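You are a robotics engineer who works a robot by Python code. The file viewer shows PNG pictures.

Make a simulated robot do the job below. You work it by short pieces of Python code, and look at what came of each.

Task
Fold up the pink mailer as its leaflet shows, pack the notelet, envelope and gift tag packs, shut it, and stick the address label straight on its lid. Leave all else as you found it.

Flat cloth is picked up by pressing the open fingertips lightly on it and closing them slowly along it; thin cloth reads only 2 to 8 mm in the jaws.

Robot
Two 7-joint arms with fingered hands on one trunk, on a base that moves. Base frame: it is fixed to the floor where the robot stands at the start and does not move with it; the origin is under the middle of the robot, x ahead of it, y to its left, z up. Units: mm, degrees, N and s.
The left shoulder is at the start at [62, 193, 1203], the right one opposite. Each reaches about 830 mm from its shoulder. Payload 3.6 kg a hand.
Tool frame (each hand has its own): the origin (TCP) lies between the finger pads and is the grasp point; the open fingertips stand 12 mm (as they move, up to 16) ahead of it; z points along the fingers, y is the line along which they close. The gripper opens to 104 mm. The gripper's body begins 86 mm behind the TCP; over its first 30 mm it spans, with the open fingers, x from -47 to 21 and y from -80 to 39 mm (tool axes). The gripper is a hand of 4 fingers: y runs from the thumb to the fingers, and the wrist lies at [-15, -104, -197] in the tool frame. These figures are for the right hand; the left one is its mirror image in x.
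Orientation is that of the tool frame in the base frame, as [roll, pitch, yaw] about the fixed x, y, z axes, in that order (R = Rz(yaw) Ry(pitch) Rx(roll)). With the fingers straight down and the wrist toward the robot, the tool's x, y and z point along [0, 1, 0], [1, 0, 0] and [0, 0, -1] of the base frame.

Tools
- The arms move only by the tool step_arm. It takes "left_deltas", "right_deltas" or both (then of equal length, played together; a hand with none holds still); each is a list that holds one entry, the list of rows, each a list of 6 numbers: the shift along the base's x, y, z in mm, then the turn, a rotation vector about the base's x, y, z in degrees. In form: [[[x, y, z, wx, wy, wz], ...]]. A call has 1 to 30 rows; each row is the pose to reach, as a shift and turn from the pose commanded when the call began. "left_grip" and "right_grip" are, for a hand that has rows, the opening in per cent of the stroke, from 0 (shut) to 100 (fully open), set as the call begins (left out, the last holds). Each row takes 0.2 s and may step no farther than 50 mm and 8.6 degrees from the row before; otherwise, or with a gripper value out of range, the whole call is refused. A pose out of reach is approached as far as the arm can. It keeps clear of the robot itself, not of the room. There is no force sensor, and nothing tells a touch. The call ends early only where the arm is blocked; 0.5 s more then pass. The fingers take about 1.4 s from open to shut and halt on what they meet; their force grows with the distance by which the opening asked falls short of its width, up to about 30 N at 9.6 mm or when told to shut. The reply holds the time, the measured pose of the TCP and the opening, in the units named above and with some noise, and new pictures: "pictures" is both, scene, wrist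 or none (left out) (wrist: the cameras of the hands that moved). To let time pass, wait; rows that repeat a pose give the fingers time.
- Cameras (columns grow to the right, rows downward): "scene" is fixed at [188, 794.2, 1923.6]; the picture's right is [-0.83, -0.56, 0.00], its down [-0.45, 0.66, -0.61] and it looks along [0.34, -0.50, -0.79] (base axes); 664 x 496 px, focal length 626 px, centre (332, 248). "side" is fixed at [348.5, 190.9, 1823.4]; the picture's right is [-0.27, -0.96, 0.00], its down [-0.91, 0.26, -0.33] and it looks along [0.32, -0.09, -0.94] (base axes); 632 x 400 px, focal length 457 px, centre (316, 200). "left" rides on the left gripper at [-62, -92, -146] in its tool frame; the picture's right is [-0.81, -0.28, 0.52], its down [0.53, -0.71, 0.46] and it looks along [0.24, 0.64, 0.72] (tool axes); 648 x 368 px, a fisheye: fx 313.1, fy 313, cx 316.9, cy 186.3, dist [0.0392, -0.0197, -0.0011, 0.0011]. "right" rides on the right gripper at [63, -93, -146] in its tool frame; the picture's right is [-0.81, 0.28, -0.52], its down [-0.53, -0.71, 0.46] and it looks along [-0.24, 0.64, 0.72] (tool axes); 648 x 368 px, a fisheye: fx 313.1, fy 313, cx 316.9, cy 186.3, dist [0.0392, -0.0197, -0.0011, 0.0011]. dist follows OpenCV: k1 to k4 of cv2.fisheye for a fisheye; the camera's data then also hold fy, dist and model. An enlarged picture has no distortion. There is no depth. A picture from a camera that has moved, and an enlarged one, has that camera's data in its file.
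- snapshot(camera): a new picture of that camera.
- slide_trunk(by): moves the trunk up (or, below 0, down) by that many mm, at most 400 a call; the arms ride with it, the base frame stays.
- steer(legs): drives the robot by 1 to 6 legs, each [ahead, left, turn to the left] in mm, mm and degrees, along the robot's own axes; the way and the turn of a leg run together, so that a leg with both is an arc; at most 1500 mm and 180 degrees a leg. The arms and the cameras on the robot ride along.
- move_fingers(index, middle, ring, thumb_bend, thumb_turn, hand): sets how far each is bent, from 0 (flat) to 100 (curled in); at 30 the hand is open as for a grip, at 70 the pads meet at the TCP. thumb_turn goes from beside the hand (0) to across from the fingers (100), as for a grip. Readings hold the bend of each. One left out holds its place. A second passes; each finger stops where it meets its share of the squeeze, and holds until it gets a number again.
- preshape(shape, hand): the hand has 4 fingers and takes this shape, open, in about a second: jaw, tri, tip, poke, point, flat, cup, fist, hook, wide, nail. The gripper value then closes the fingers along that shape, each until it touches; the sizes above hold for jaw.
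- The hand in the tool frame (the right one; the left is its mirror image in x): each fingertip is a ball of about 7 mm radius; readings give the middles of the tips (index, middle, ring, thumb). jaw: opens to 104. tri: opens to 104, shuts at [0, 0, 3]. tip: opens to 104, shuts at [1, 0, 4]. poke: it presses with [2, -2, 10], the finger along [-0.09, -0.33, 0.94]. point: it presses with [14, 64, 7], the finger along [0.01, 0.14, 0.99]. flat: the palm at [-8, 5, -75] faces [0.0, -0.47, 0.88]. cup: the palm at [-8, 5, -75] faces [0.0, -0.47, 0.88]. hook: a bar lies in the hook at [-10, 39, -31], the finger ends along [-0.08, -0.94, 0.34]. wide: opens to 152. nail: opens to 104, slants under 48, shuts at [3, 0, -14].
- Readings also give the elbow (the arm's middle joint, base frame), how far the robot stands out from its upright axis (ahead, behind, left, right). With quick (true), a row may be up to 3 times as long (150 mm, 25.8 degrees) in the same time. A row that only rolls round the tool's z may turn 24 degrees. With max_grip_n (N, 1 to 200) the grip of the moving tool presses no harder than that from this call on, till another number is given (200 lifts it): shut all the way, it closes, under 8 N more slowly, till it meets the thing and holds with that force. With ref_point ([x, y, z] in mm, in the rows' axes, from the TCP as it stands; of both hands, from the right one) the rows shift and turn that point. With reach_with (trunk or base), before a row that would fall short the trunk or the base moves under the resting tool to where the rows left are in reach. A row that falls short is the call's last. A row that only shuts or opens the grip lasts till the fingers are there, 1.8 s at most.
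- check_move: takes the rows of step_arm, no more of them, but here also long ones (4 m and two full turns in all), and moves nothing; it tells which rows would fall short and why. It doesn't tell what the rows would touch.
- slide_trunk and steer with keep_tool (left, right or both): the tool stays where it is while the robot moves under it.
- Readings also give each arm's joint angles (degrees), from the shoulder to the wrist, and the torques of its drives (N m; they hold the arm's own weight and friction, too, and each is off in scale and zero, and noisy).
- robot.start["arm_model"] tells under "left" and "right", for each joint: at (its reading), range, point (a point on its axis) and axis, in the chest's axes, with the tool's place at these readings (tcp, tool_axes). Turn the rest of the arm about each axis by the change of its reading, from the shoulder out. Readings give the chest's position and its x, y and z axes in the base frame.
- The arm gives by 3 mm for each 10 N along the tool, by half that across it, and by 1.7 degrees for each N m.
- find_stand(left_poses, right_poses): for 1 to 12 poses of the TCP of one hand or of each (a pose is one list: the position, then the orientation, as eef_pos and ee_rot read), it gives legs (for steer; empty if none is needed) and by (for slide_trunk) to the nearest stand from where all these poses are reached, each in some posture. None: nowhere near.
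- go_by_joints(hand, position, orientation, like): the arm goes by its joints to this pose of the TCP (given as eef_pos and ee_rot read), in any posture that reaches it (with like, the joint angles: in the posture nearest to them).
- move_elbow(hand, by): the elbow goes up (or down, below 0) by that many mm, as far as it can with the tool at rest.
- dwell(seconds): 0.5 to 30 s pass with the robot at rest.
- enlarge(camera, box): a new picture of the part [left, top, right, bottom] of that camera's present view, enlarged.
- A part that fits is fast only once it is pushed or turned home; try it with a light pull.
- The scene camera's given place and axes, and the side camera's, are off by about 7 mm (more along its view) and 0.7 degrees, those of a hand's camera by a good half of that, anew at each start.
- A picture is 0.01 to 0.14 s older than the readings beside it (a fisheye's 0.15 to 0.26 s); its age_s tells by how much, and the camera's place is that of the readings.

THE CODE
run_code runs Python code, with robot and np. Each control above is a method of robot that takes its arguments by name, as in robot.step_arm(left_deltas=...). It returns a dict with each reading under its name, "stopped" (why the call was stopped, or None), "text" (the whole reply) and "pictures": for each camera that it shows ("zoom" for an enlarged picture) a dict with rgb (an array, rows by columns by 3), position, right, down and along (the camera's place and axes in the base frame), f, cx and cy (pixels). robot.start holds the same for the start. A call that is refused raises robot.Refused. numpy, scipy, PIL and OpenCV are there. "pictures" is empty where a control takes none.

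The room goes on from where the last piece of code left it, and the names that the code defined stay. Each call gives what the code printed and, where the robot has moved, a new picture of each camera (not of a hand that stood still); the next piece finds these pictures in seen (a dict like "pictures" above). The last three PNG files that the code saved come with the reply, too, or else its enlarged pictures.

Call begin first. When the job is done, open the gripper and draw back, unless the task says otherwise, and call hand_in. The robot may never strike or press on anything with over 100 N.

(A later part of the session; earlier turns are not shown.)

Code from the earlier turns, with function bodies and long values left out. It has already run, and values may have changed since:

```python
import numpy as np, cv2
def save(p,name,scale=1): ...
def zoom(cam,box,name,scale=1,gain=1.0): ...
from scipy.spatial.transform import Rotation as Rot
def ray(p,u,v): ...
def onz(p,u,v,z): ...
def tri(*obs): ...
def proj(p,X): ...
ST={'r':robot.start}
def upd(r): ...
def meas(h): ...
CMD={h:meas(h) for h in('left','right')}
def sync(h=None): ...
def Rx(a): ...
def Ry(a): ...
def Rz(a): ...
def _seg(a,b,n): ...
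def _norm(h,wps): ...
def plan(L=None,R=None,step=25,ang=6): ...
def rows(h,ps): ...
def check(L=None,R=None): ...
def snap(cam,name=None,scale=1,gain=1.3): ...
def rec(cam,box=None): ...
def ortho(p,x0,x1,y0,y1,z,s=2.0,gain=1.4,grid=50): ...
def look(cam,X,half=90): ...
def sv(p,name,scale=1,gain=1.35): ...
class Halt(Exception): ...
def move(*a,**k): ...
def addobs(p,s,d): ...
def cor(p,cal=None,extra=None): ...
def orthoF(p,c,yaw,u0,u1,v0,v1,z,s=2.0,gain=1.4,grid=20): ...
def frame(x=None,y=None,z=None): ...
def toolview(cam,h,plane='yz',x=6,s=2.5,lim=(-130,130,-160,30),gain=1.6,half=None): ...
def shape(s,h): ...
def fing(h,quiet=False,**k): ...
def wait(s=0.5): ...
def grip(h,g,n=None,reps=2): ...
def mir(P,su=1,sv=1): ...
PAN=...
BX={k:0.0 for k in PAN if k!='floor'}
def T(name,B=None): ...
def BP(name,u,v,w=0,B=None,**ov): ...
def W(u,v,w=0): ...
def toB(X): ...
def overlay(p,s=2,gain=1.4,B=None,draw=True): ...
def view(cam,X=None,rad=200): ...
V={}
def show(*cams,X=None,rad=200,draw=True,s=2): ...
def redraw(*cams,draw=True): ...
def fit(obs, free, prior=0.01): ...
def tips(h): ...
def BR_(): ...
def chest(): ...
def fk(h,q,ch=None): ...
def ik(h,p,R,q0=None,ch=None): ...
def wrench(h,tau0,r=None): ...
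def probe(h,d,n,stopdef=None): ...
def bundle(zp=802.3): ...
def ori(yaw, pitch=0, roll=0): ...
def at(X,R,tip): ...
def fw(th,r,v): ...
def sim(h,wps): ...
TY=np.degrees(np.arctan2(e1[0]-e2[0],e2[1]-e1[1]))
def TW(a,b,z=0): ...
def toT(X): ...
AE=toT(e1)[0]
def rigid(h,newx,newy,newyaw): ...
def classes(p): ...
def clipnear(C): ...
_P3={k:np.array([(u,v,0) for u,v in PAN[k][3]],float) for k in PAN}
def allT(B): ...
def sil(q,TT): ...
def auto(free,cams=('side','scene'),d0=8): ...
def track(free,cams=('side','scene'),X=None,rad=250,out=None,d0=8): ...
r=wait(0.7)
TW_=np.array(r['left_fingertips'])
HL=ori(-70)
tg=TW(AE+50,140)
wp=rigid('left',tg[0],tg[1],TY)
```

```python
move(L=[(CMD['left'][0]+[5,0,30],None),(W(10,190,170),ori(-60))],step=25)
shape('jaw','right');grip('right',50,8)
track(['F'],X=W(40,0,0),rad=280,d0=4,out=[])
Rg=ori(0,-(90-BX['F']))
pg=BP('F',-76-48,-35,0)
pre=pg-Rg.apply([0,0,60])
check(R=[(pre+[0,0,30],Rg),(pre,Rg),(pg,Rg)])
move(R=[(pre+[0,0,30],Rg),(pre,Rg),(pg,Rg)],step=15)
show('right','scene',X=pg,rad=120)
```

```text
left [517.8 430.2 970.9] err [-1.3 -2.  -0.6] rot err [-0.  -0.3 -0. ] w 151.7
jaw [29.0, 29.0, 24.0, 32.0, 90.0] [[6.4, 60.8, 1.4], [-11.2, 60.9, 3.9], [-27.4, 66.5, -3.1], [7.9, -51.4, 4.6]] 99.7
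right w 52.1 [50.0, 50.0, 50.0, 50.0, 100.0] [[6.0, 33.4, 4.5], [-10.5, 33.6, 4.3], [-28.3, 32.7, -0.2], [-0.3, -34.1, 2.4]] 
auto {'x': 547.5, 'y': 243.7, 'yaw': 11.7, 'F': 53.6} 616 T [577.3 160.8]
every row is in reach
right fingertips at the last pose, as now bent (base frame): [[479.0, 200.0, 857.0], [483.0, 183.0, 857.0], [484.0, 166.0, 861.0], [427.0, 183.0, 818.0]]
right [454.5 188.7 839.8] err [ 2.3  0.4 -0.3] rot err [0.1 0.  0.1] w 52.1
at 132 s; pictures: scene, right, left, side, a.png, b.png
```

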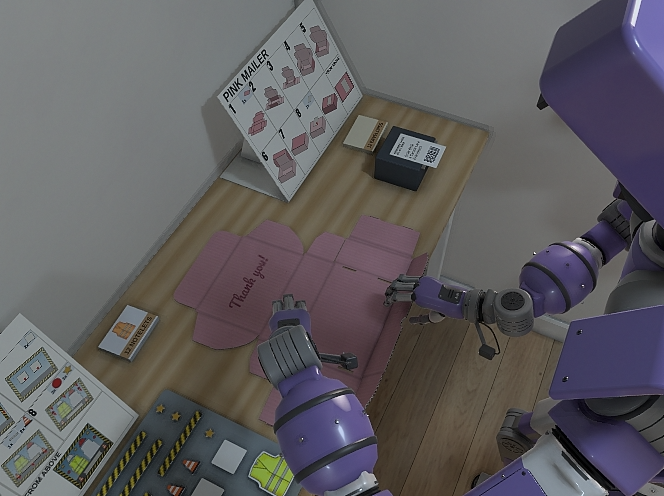

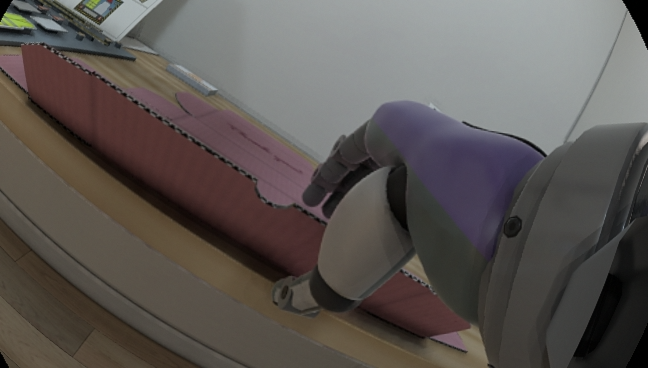

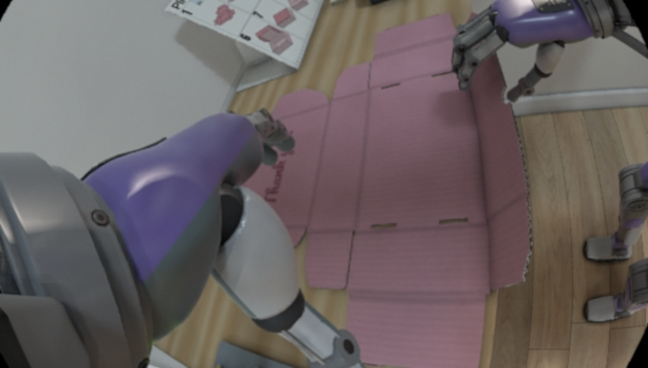

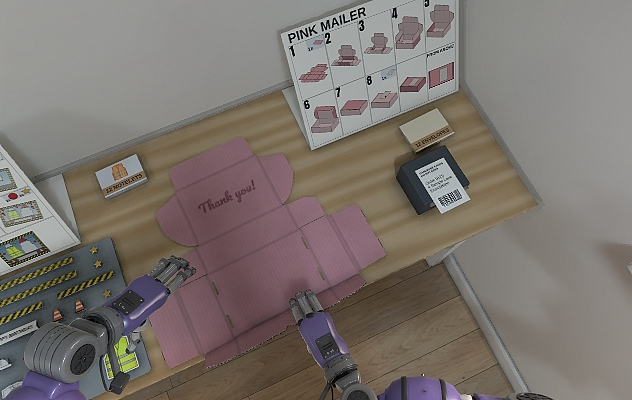

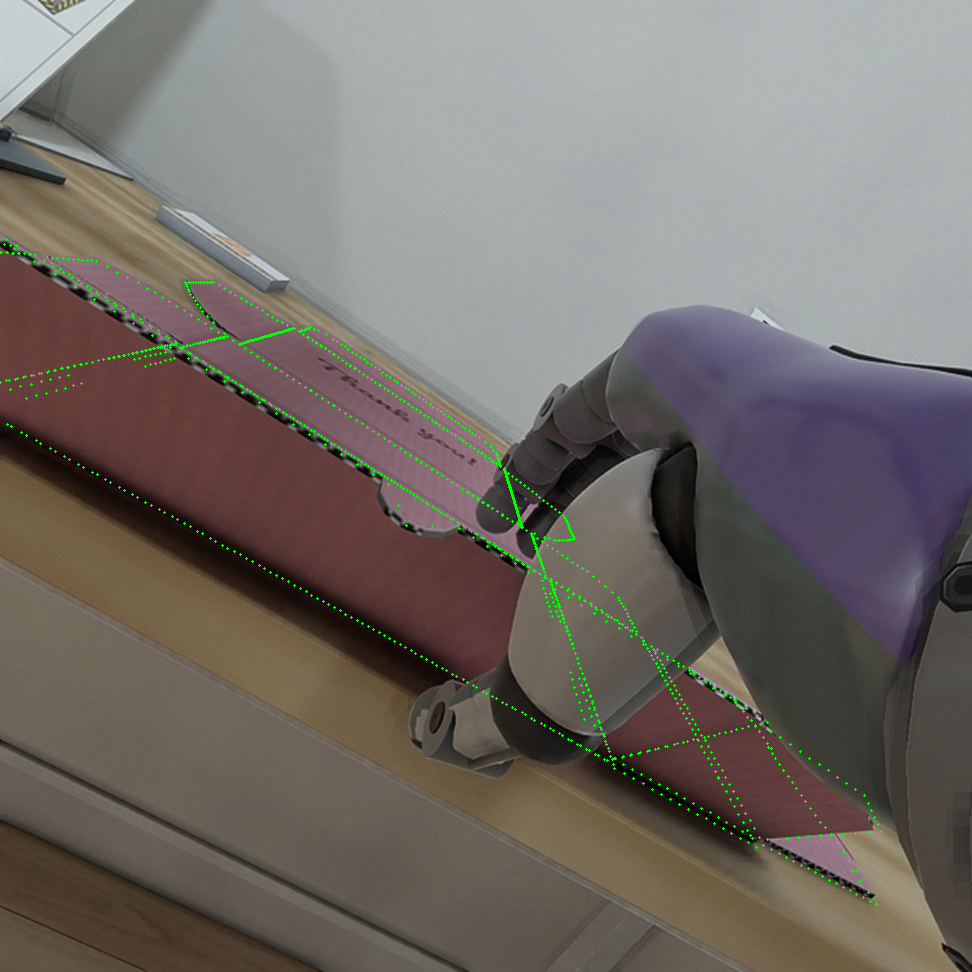

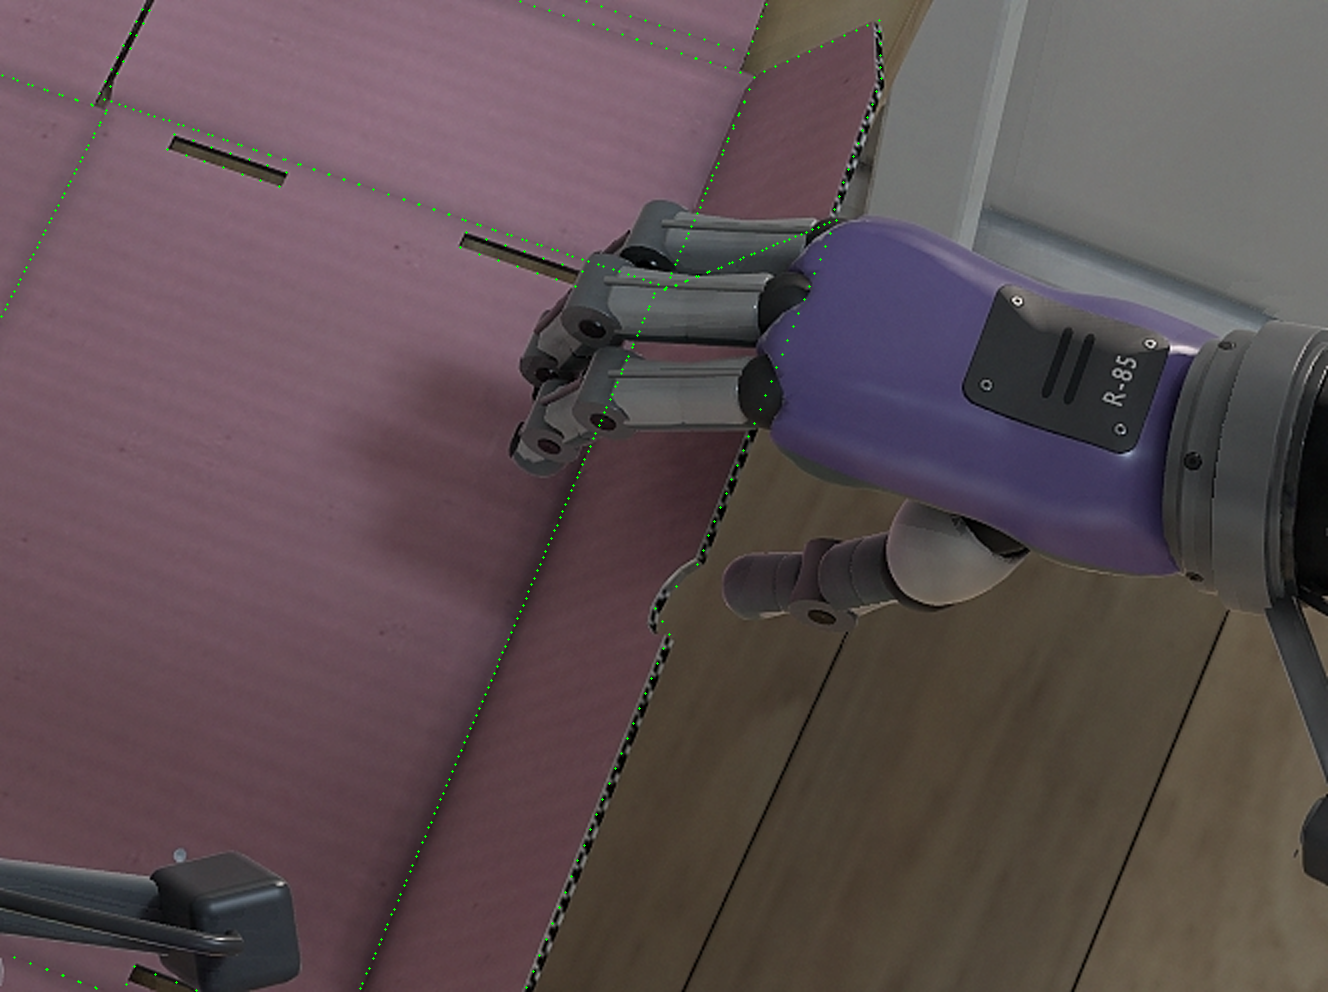

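```python
grip('right',0,8)
tg=TW(AE+50,145)
wp=rigid('right',tg[0],tg[1],TY)
move(R=[(wp[0]+[0,0,3],wp[1])],step=5,ang=1)
BX.update(x=tg[0],y=tg[1],yaw=TY)
track(['F'],X=W(80,0,0),rad=300,d0=16,out=['side'])
```

```text
right w 0.0 [70.0, 71.0, 71.0, 68.0, 100.0] [[6.8, 3.0, 3.7], [-11.6, 4.0, 4.0], [-27.9, 2.9, 0.6], [0.3, -11.3, 3.7]] 
right [400.6 169.3 843.3] err [-1.8 -1.6  0.2] rot err [-0.   0.1  0.1] w 0.0
auto {'x': 496.7, 'y': 220.3, 'yaw': 9.4, 'F': 53.3} 579 T [523.6 145. ]
at 137 s; pictures: scene, right, side, a.png
```

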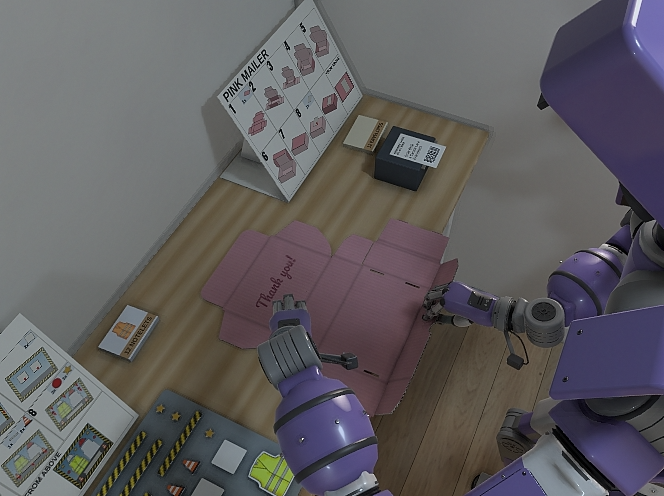

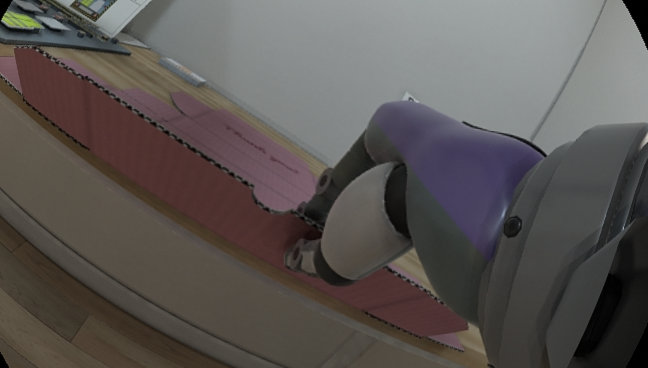

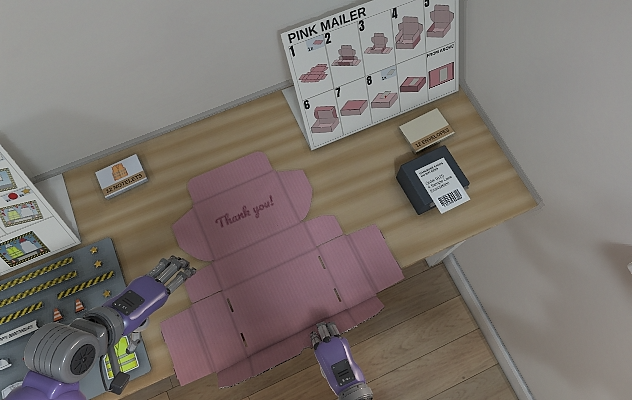

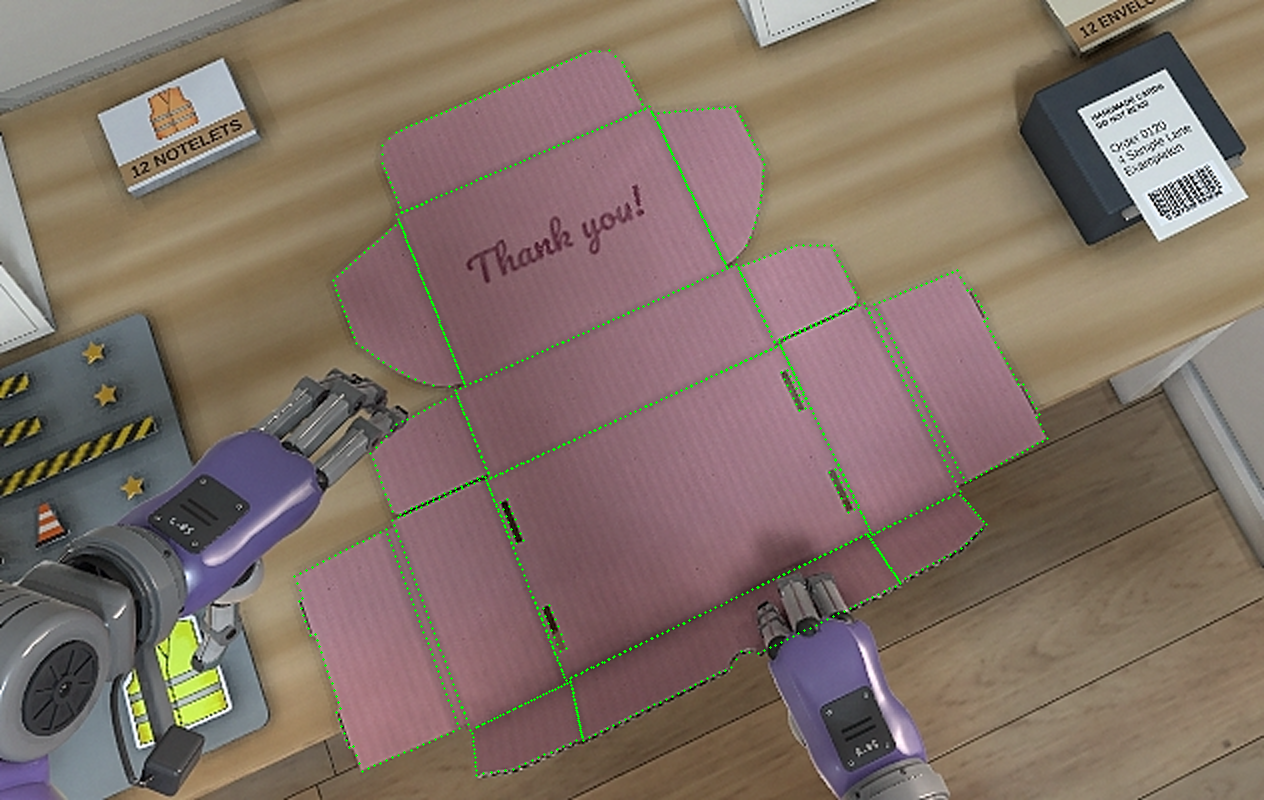

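```python
HL=ori(-80)
wl=[(W(112,45,100),HL),(W(112,45,-12),HL)]
def about(h,o,ax,ang,frac=1.0,base=None):
    p,Rm=base or CMD[h];ax=np.array(ax,float)/np.linalg.norm(ax)
    return (o+Rot.from_rotvec(ax*np.radians(ang)).apply(p-o),Rot.from_rotvec(ax*np.radians(ang*frac))*Rm)
VAX=BR_().apply([0,1,0]);UAX=BR_().apply([1,0,0])
R0=CMD['right']
wr=[about('right',W(76,0,0),VAX,a,0.8) for a in range(5,55,5)]
check(L=wl);check(R=wr);sim('left',wl);sim('right',wr[-1:])
```

```text
every row is in reach
left fingertips at the last pose, as now bent (base frame): [[621.0, 203.0, 803.0], [637.0, 207.0, 802.0], [654.0, 212.0, 806.0], [572.0, 361.0, 804.0]]
every row is in reach
right fingertips at the last pose, as now bent (base frame): [[497.0, 193.0, 961.0], [502.0, 176.0, 961.0], [503.0, 160.0, 964.0], [485.0, 184.0, 962.0]]
[ 65.  17. -52.  66.  74. -67. -49.] 0.0 elbow [ 312.4  498.  1104.8] wrist [ 579.4  386.4 1098.7]
[ 61.   7. -51.  40.  76. -56. -70.] 0.0 elbow [ 313.6  445.3 1085.1] wrist [579.4 386.4 986.7]
[  40.   22.  -41.  124.   12. -103.   46.] 0.0 elbow [ 290.5  -65.  1027.4] wrist [ 407.4  159.8 1167.5]
at 137 s; pictures: scene, side
```

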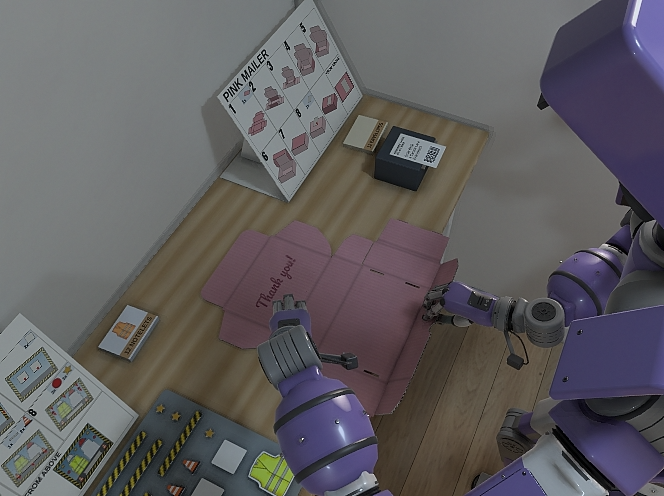

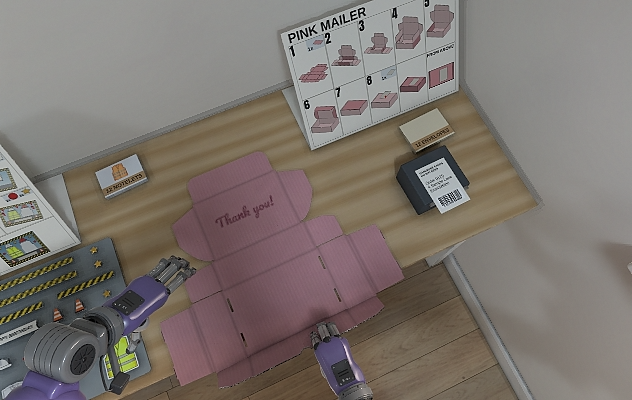

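```python
HL=ori(-88)
move(L=[(W(98,95,100),HL),(W(98,95,5),HL)],step=20)
move(L=[(W(98,95,-15),HL)],step=5)
print(toB(tips('left')))
move(R=wr[:6],step=6)
Bsave=dict(BX)
def tilt(a):
    B=dict(Bsave);c=Rz(B['yaw']).apply([76-76*np.cos(np.radians(a)),0,76*np.sin(np.radians(a))])
    BX.update(x=B['x']+c[0],y=B['y']+c[1],z=B['z']+c[2],pitch=a,B=a)
tilt(30);show('scene','left',X=W(0,0,0),rad=280)
```

```text
left [578.3 330.1 807.7] err [0.4 0.2 1.2] rot err [ 0.2 -0.1  0.1] w 151.7
left [578.7 327.9 793.2] err [ 0.8 -2.   6.7] rot err [-0.7 -0.6  0.1] w 152.0
[[ 95.6  11.2   6.6]
 [110.    9.7   8. ]
 [129.1  10.1   9.8]
 [ 94.8 176.7   6.7]]
right [445.  175.6 926.7] err [-1.4 -2.5  0.6] rot err [-0.   0.1 -0. ] w 0.0
at 145 s; pictures: scene, right, left, side, a.png, b.png
```

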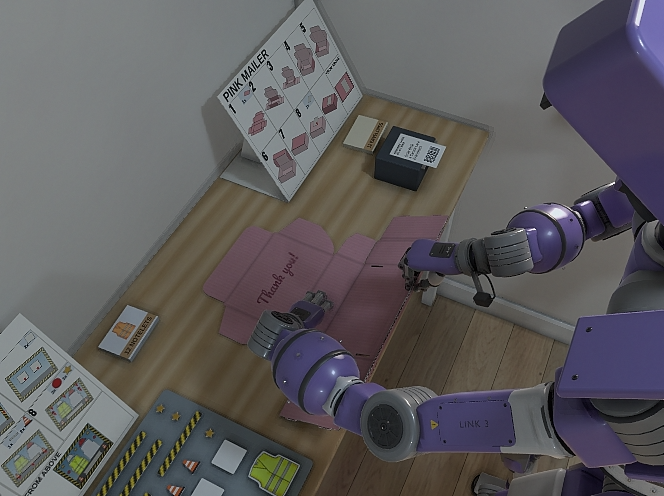

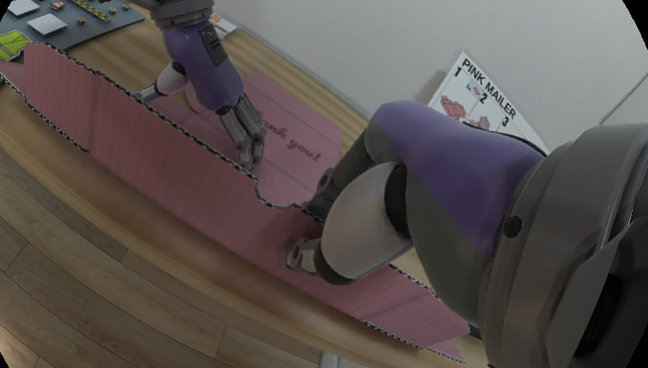

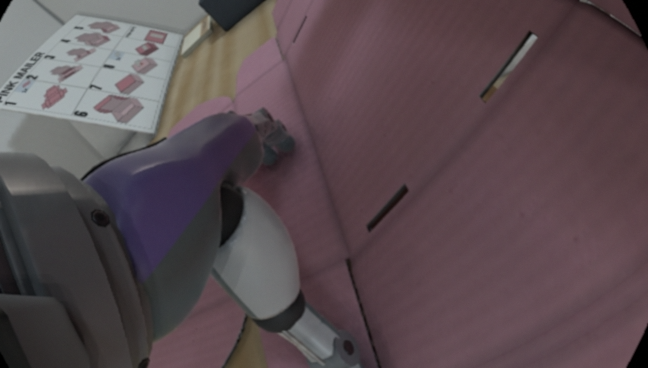

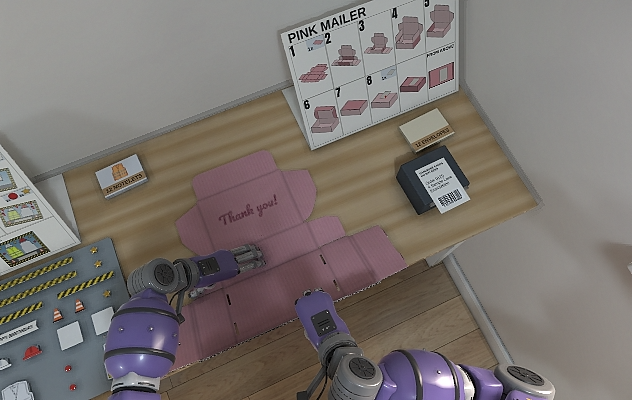

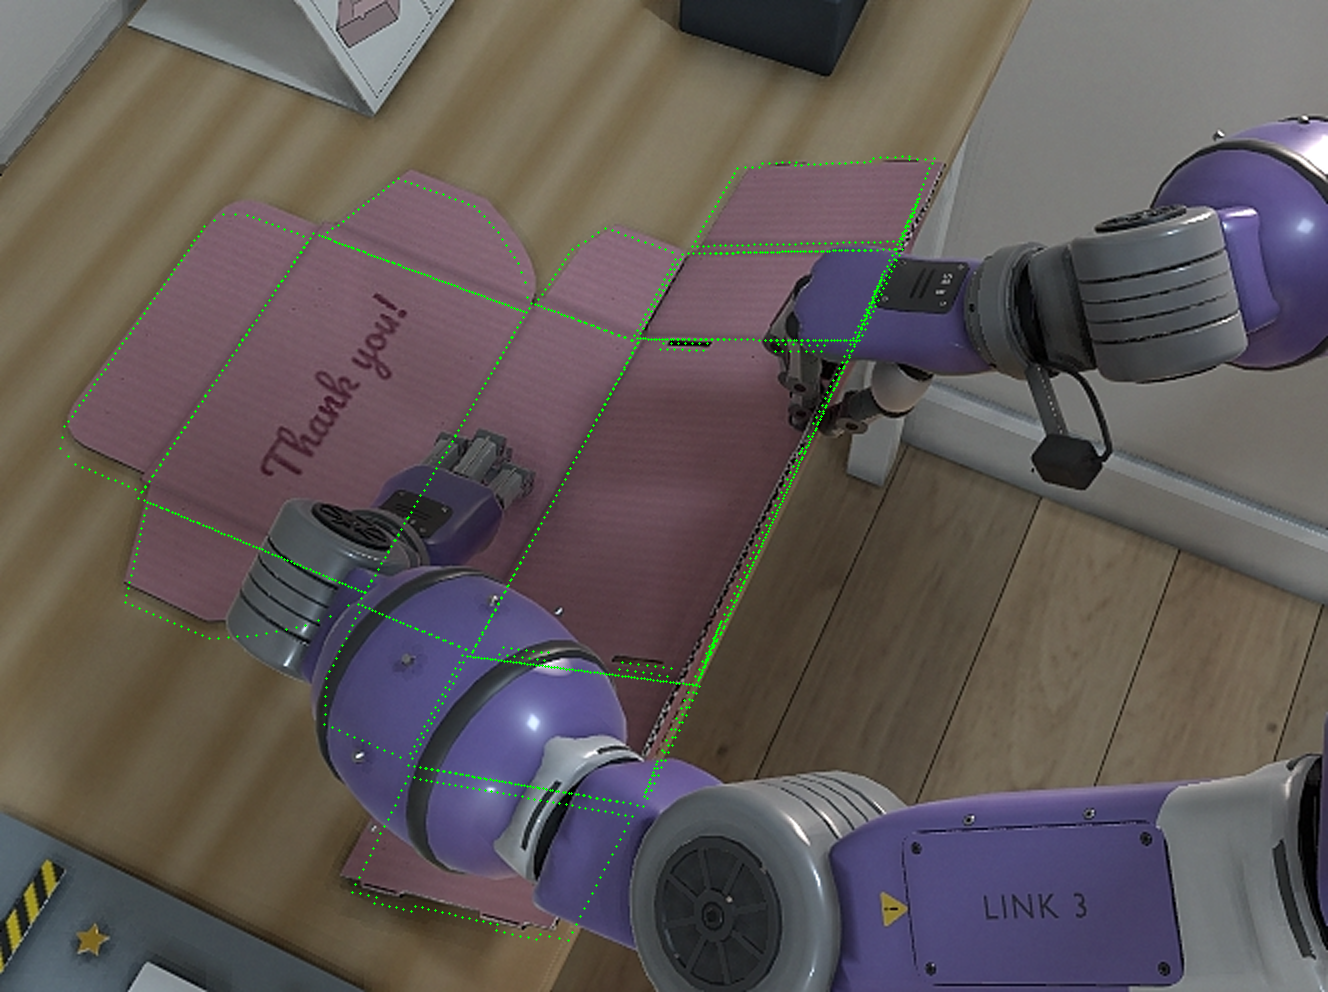

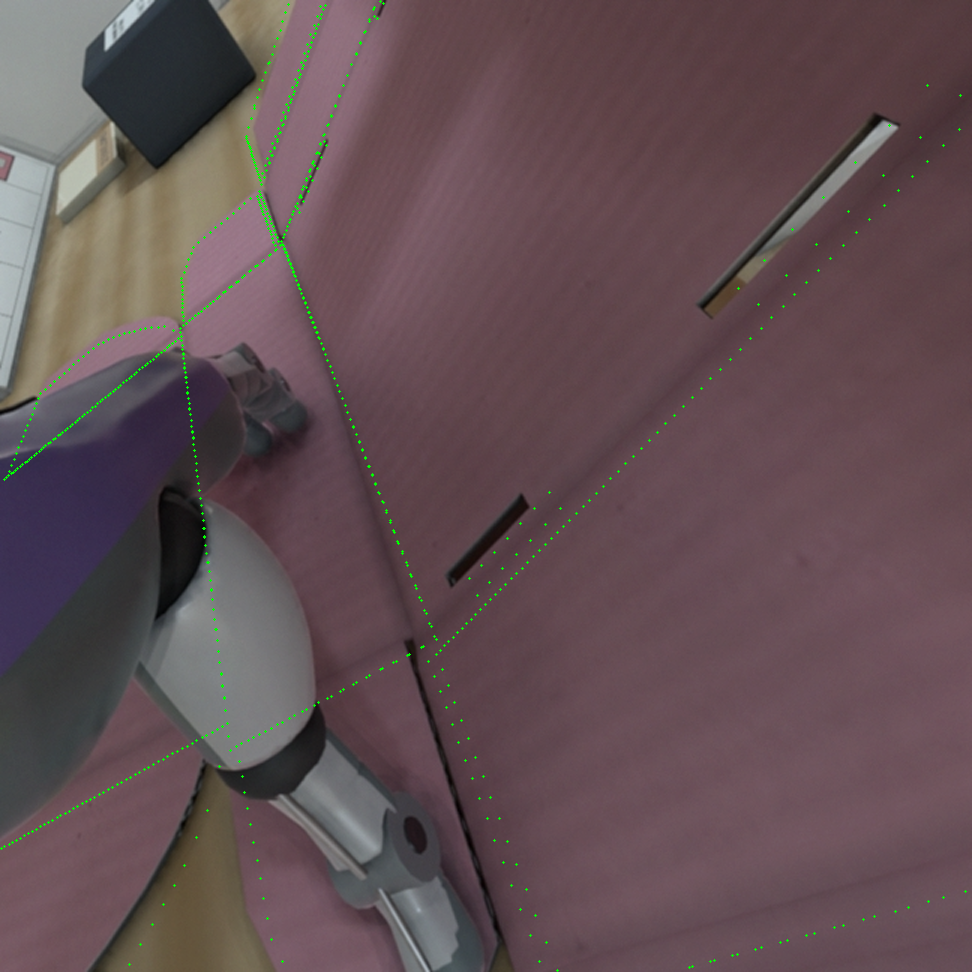

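```python
BX.update(Bsave)
wr=[about('right',W(76,0,0),VAX,a,0.8,R0) for a in range(5,60,5)]
move(R=wr[6:],step=6)
tilt(55);V['scene']=view('scene',W(0,0,0),280);save(overlay(V['scene']),'c.png');BX.update(Bsave)
move(R=wr[3:-1][::-1],step=8)
move(L=[(W(105,100,30),HL),(W(90,290,130),ori(-70))],step=20)
move(R=wr[:3][::-1]+[(R0[0]-[0,0,3],R0[1])],step=6)
BX['B']=20
track(['F','B','lid'],X=W(80,0,0),rad=300,d0=8)
```

```text
right [509.4 187.2 973.4] err [-1.2 -1.5  3. ] rot err [ 0.2  0.2 -0.1] w 0.0
right [424.9 174.3 903. ] err [-2.1 -0.6  1.8] rot err [ 0.3 -0.1 -0.1] w 0.0
left [536.6 520.7 933.2] err [-1.7 -0.3  1.7] rot err [ 0.   0.1 -0.1] w 151.3
right [402.2 169.4 840.9] err [-0.2 -1.5  0.8] rot err [-0.   0.2 -0.1] w 0.0
auto {'x': 499.6, 'y': 215.3, 'yaw': 6.1, 'F': 54.3, 'B': 17.2, 'lid': 5.4} 1148 T [525.7 139.7]
at 158 s; pictures: scene, right, left, side, c.png, a.png, b.png
```

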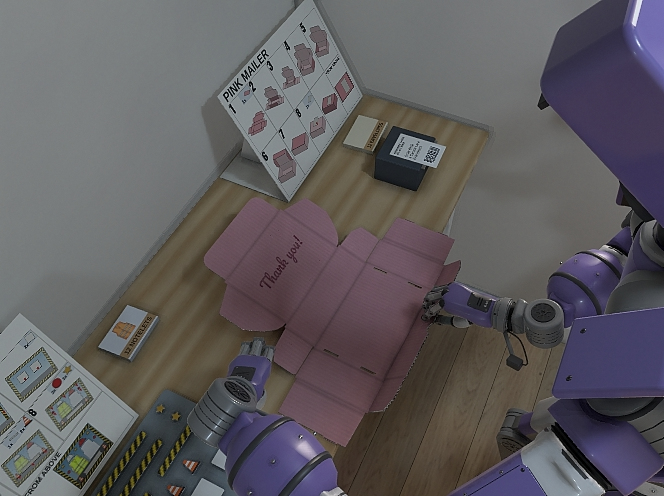

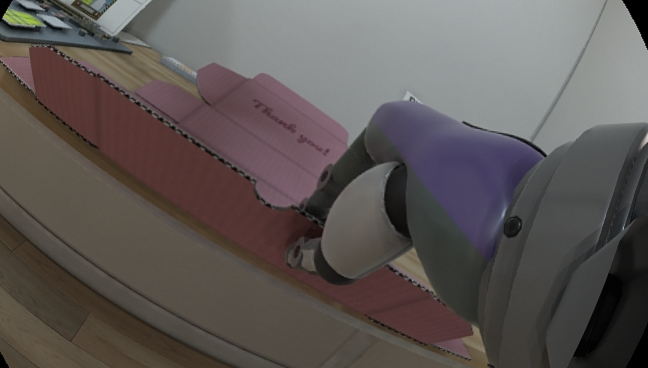

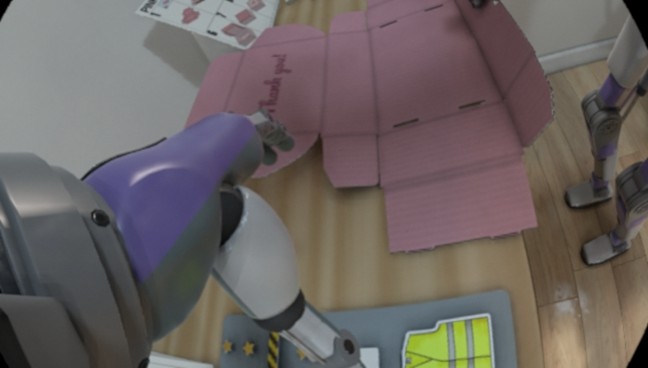

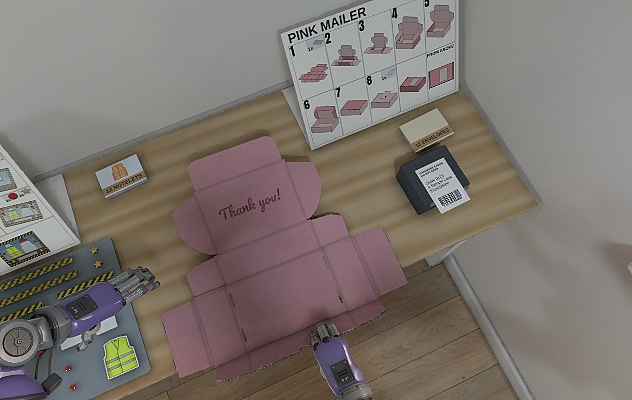

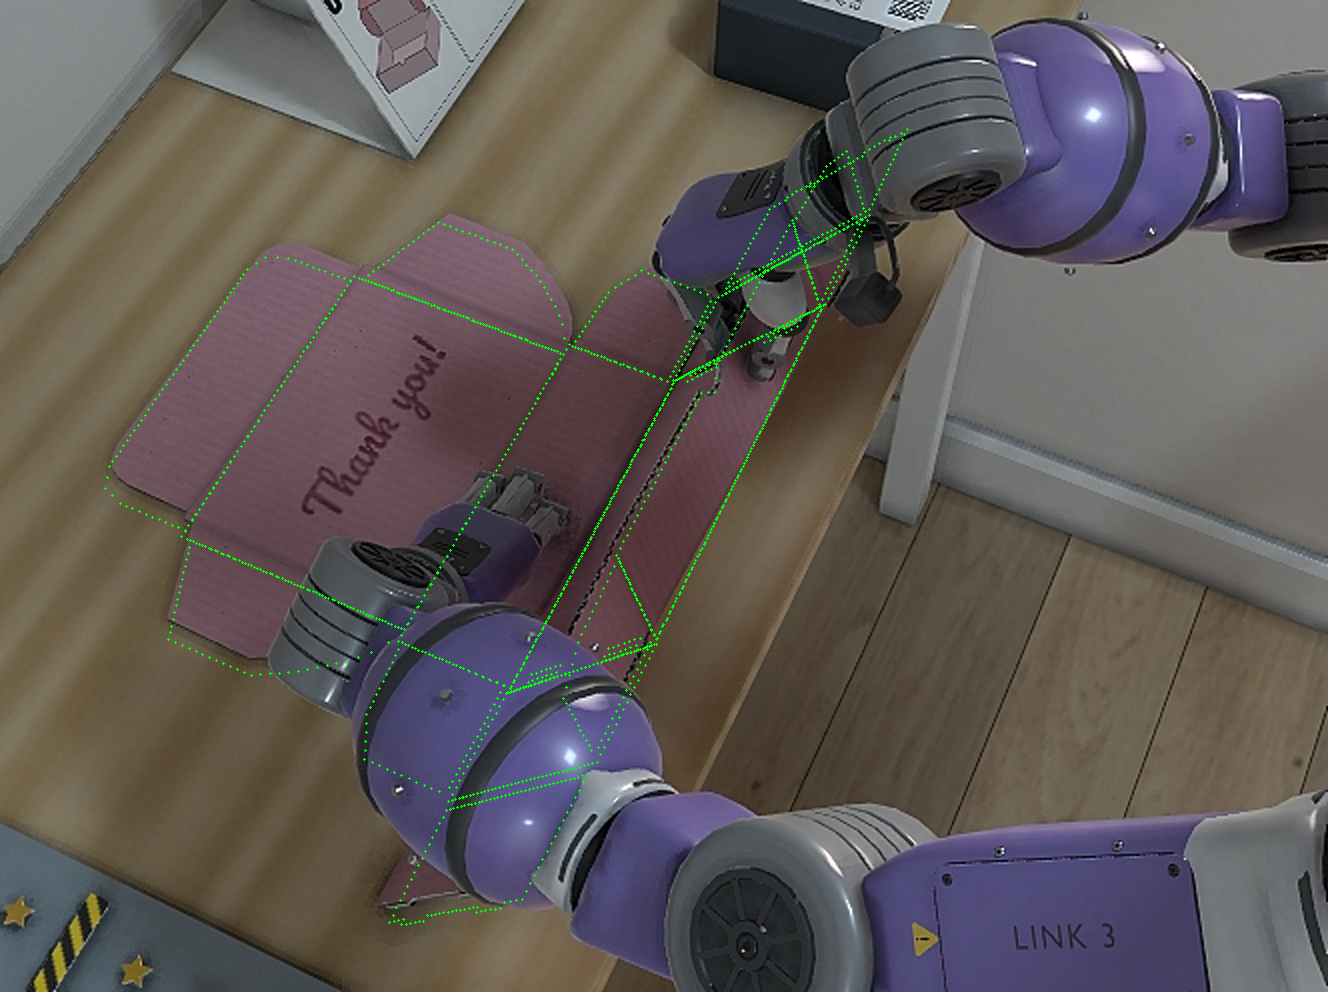

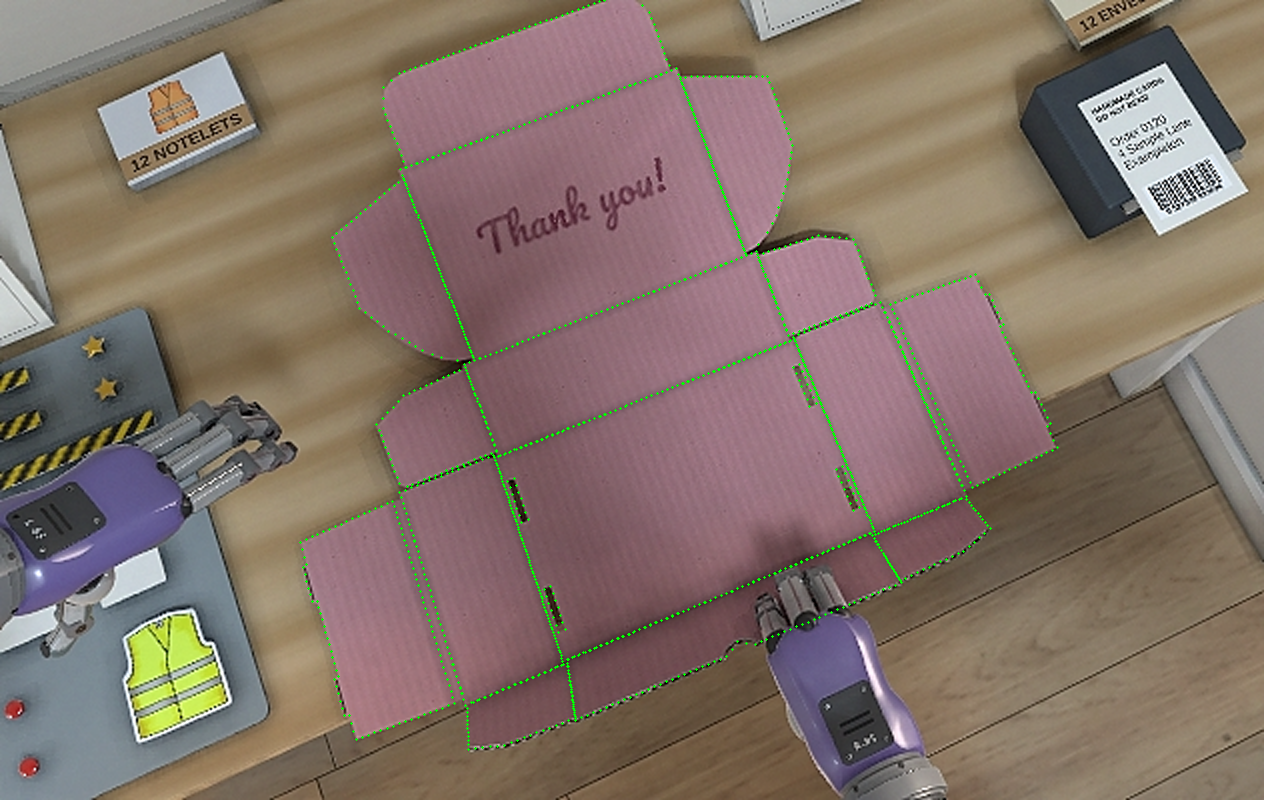

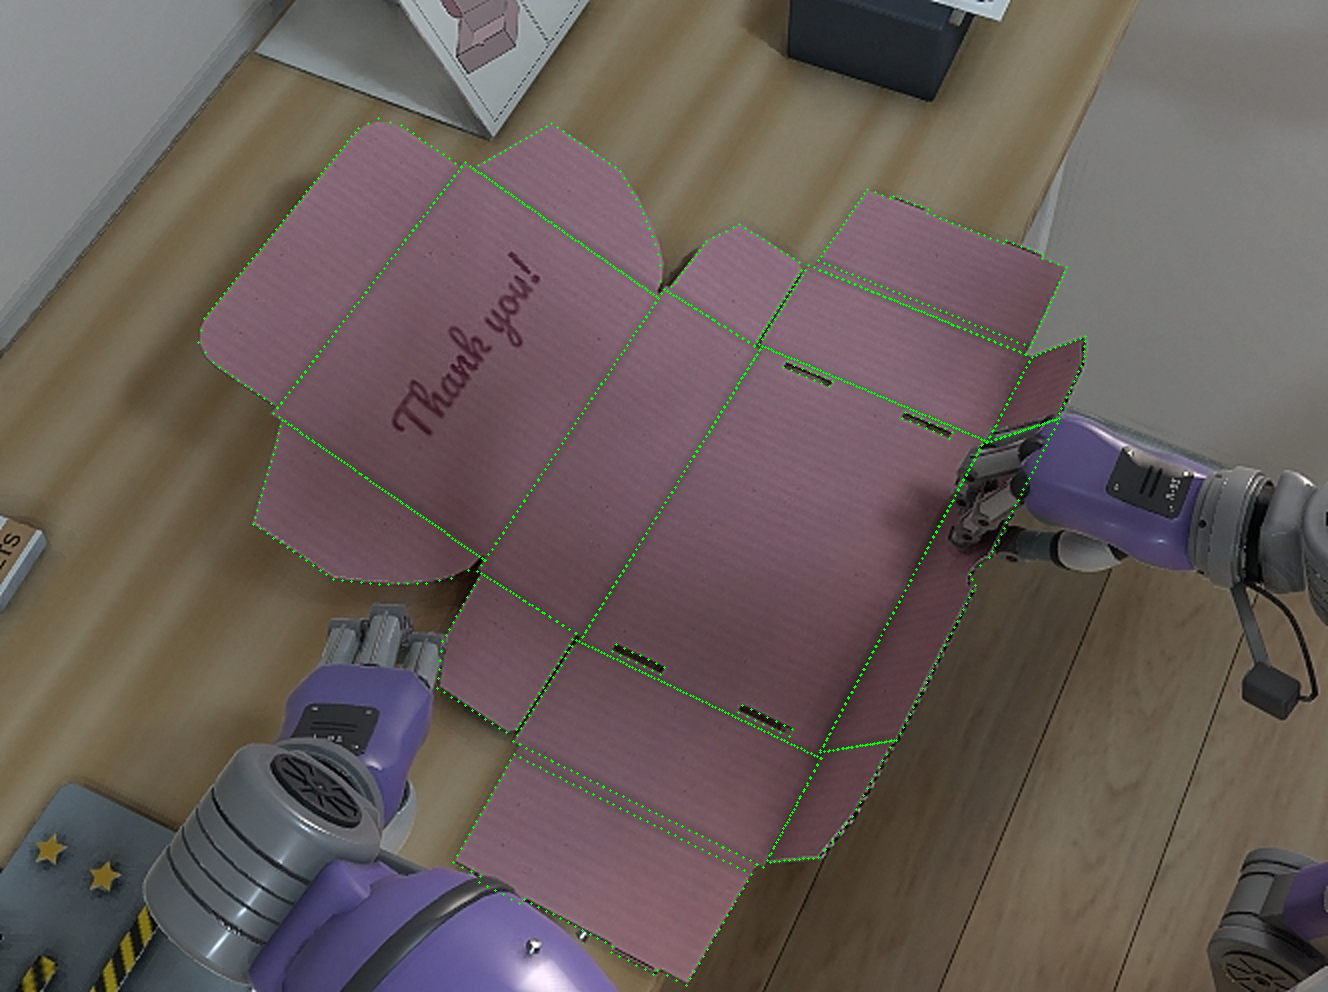

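```python
VAX=BR_().apply([0,1,0]);UAX=BR_().apply([1,0,0])
grip('right',45)
p_,R_=CMD['right']
move(R=[(p_-R_.apply([0,0,50]),None),(W(-60,-200,130),ori(45,-10))],step=20)
fing('right',index=10,middle=12,ring=10,thumb_bend=0,thumb_turn=0);wait(0.8)
fing('left',index=0,middle=0,ring=0,thumb_bend=0,thumb_turn=0);wait(0.8)
TRr=np.array(ST['r']['right_fingertips']);TLl=np.array(ST['r']['left_fingertips']);print(TRr,TLl)
track(['F','B','lid'],X=W(80,0,0),rad=300,d0=4,out=[])
HR=ori(65,0,0);print(HR.apply(TRr))
```

```text
right w 47.3 [52.0, 53.0, 52.0, 50.0, 100.0] [[6.2, 30.4, 4.2], [-10.6, 30.2, 3.8], [-26.6, 31.5, 0.7], [0.1, -31.0, 2.2]] 
right [461.9   8.3 932.6] err [ 0.6 -1.7  1.1] rot err [-0.1 -0.1 -0. ] w 47.3
{'index': 10, 'middle': 12, 'ring': 10, 'thumb_bend': 0, 'thumb_turn': 0} [38.0, 37.0, 40.0, 38.0, 93.0] [[6.7, 50.1, 2.6], [-10.0, 49.7, 5.6], [-27.3, 47.9, -0.7], [10.4, -61.7, 0.4]] 
{'index': 0, 'middle': 0, 'ring': 0, 'thumb_bend': 0, 'thumb_turn': 0} [0.0, 9.0, 0.0, 7.0, 67.0] [[-11.8, 96.0, -25.0], [9.7, 94.0, -11.1], [32.6, 98.1, -24.2], [-44.2, -75.3, -13.3]] 
[[  9.3  82.9 -10.8]
 [-11.2  88.7  -5.6]
 [-29.8  79.  -10.2]
 [ 32.7 -78.1 -11. ]] [[-11.8  96.  -25. ]
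 [ 10.6 106.7 -18.8]
 [ 32.7  96.1 -23.5]
 [-80.1 -70.  -38.4]]
auto {'x': 499.8, 'y': 214.9, 'yaw': 6.2, 'F': 52.5, 'B': 17.8, 'lid': 4.2} 1197 T [525.9 139.3]
[[ 17.9  81.5  10.8]
 [ 39.2  80.4   5.6]
 [ 53.6  65.2  10.2]
 [-56.1 -63.4  11. ]]
at 168 s; pictures: scene, right, left, side, 245_zoom.png, 247_zoom.png
```

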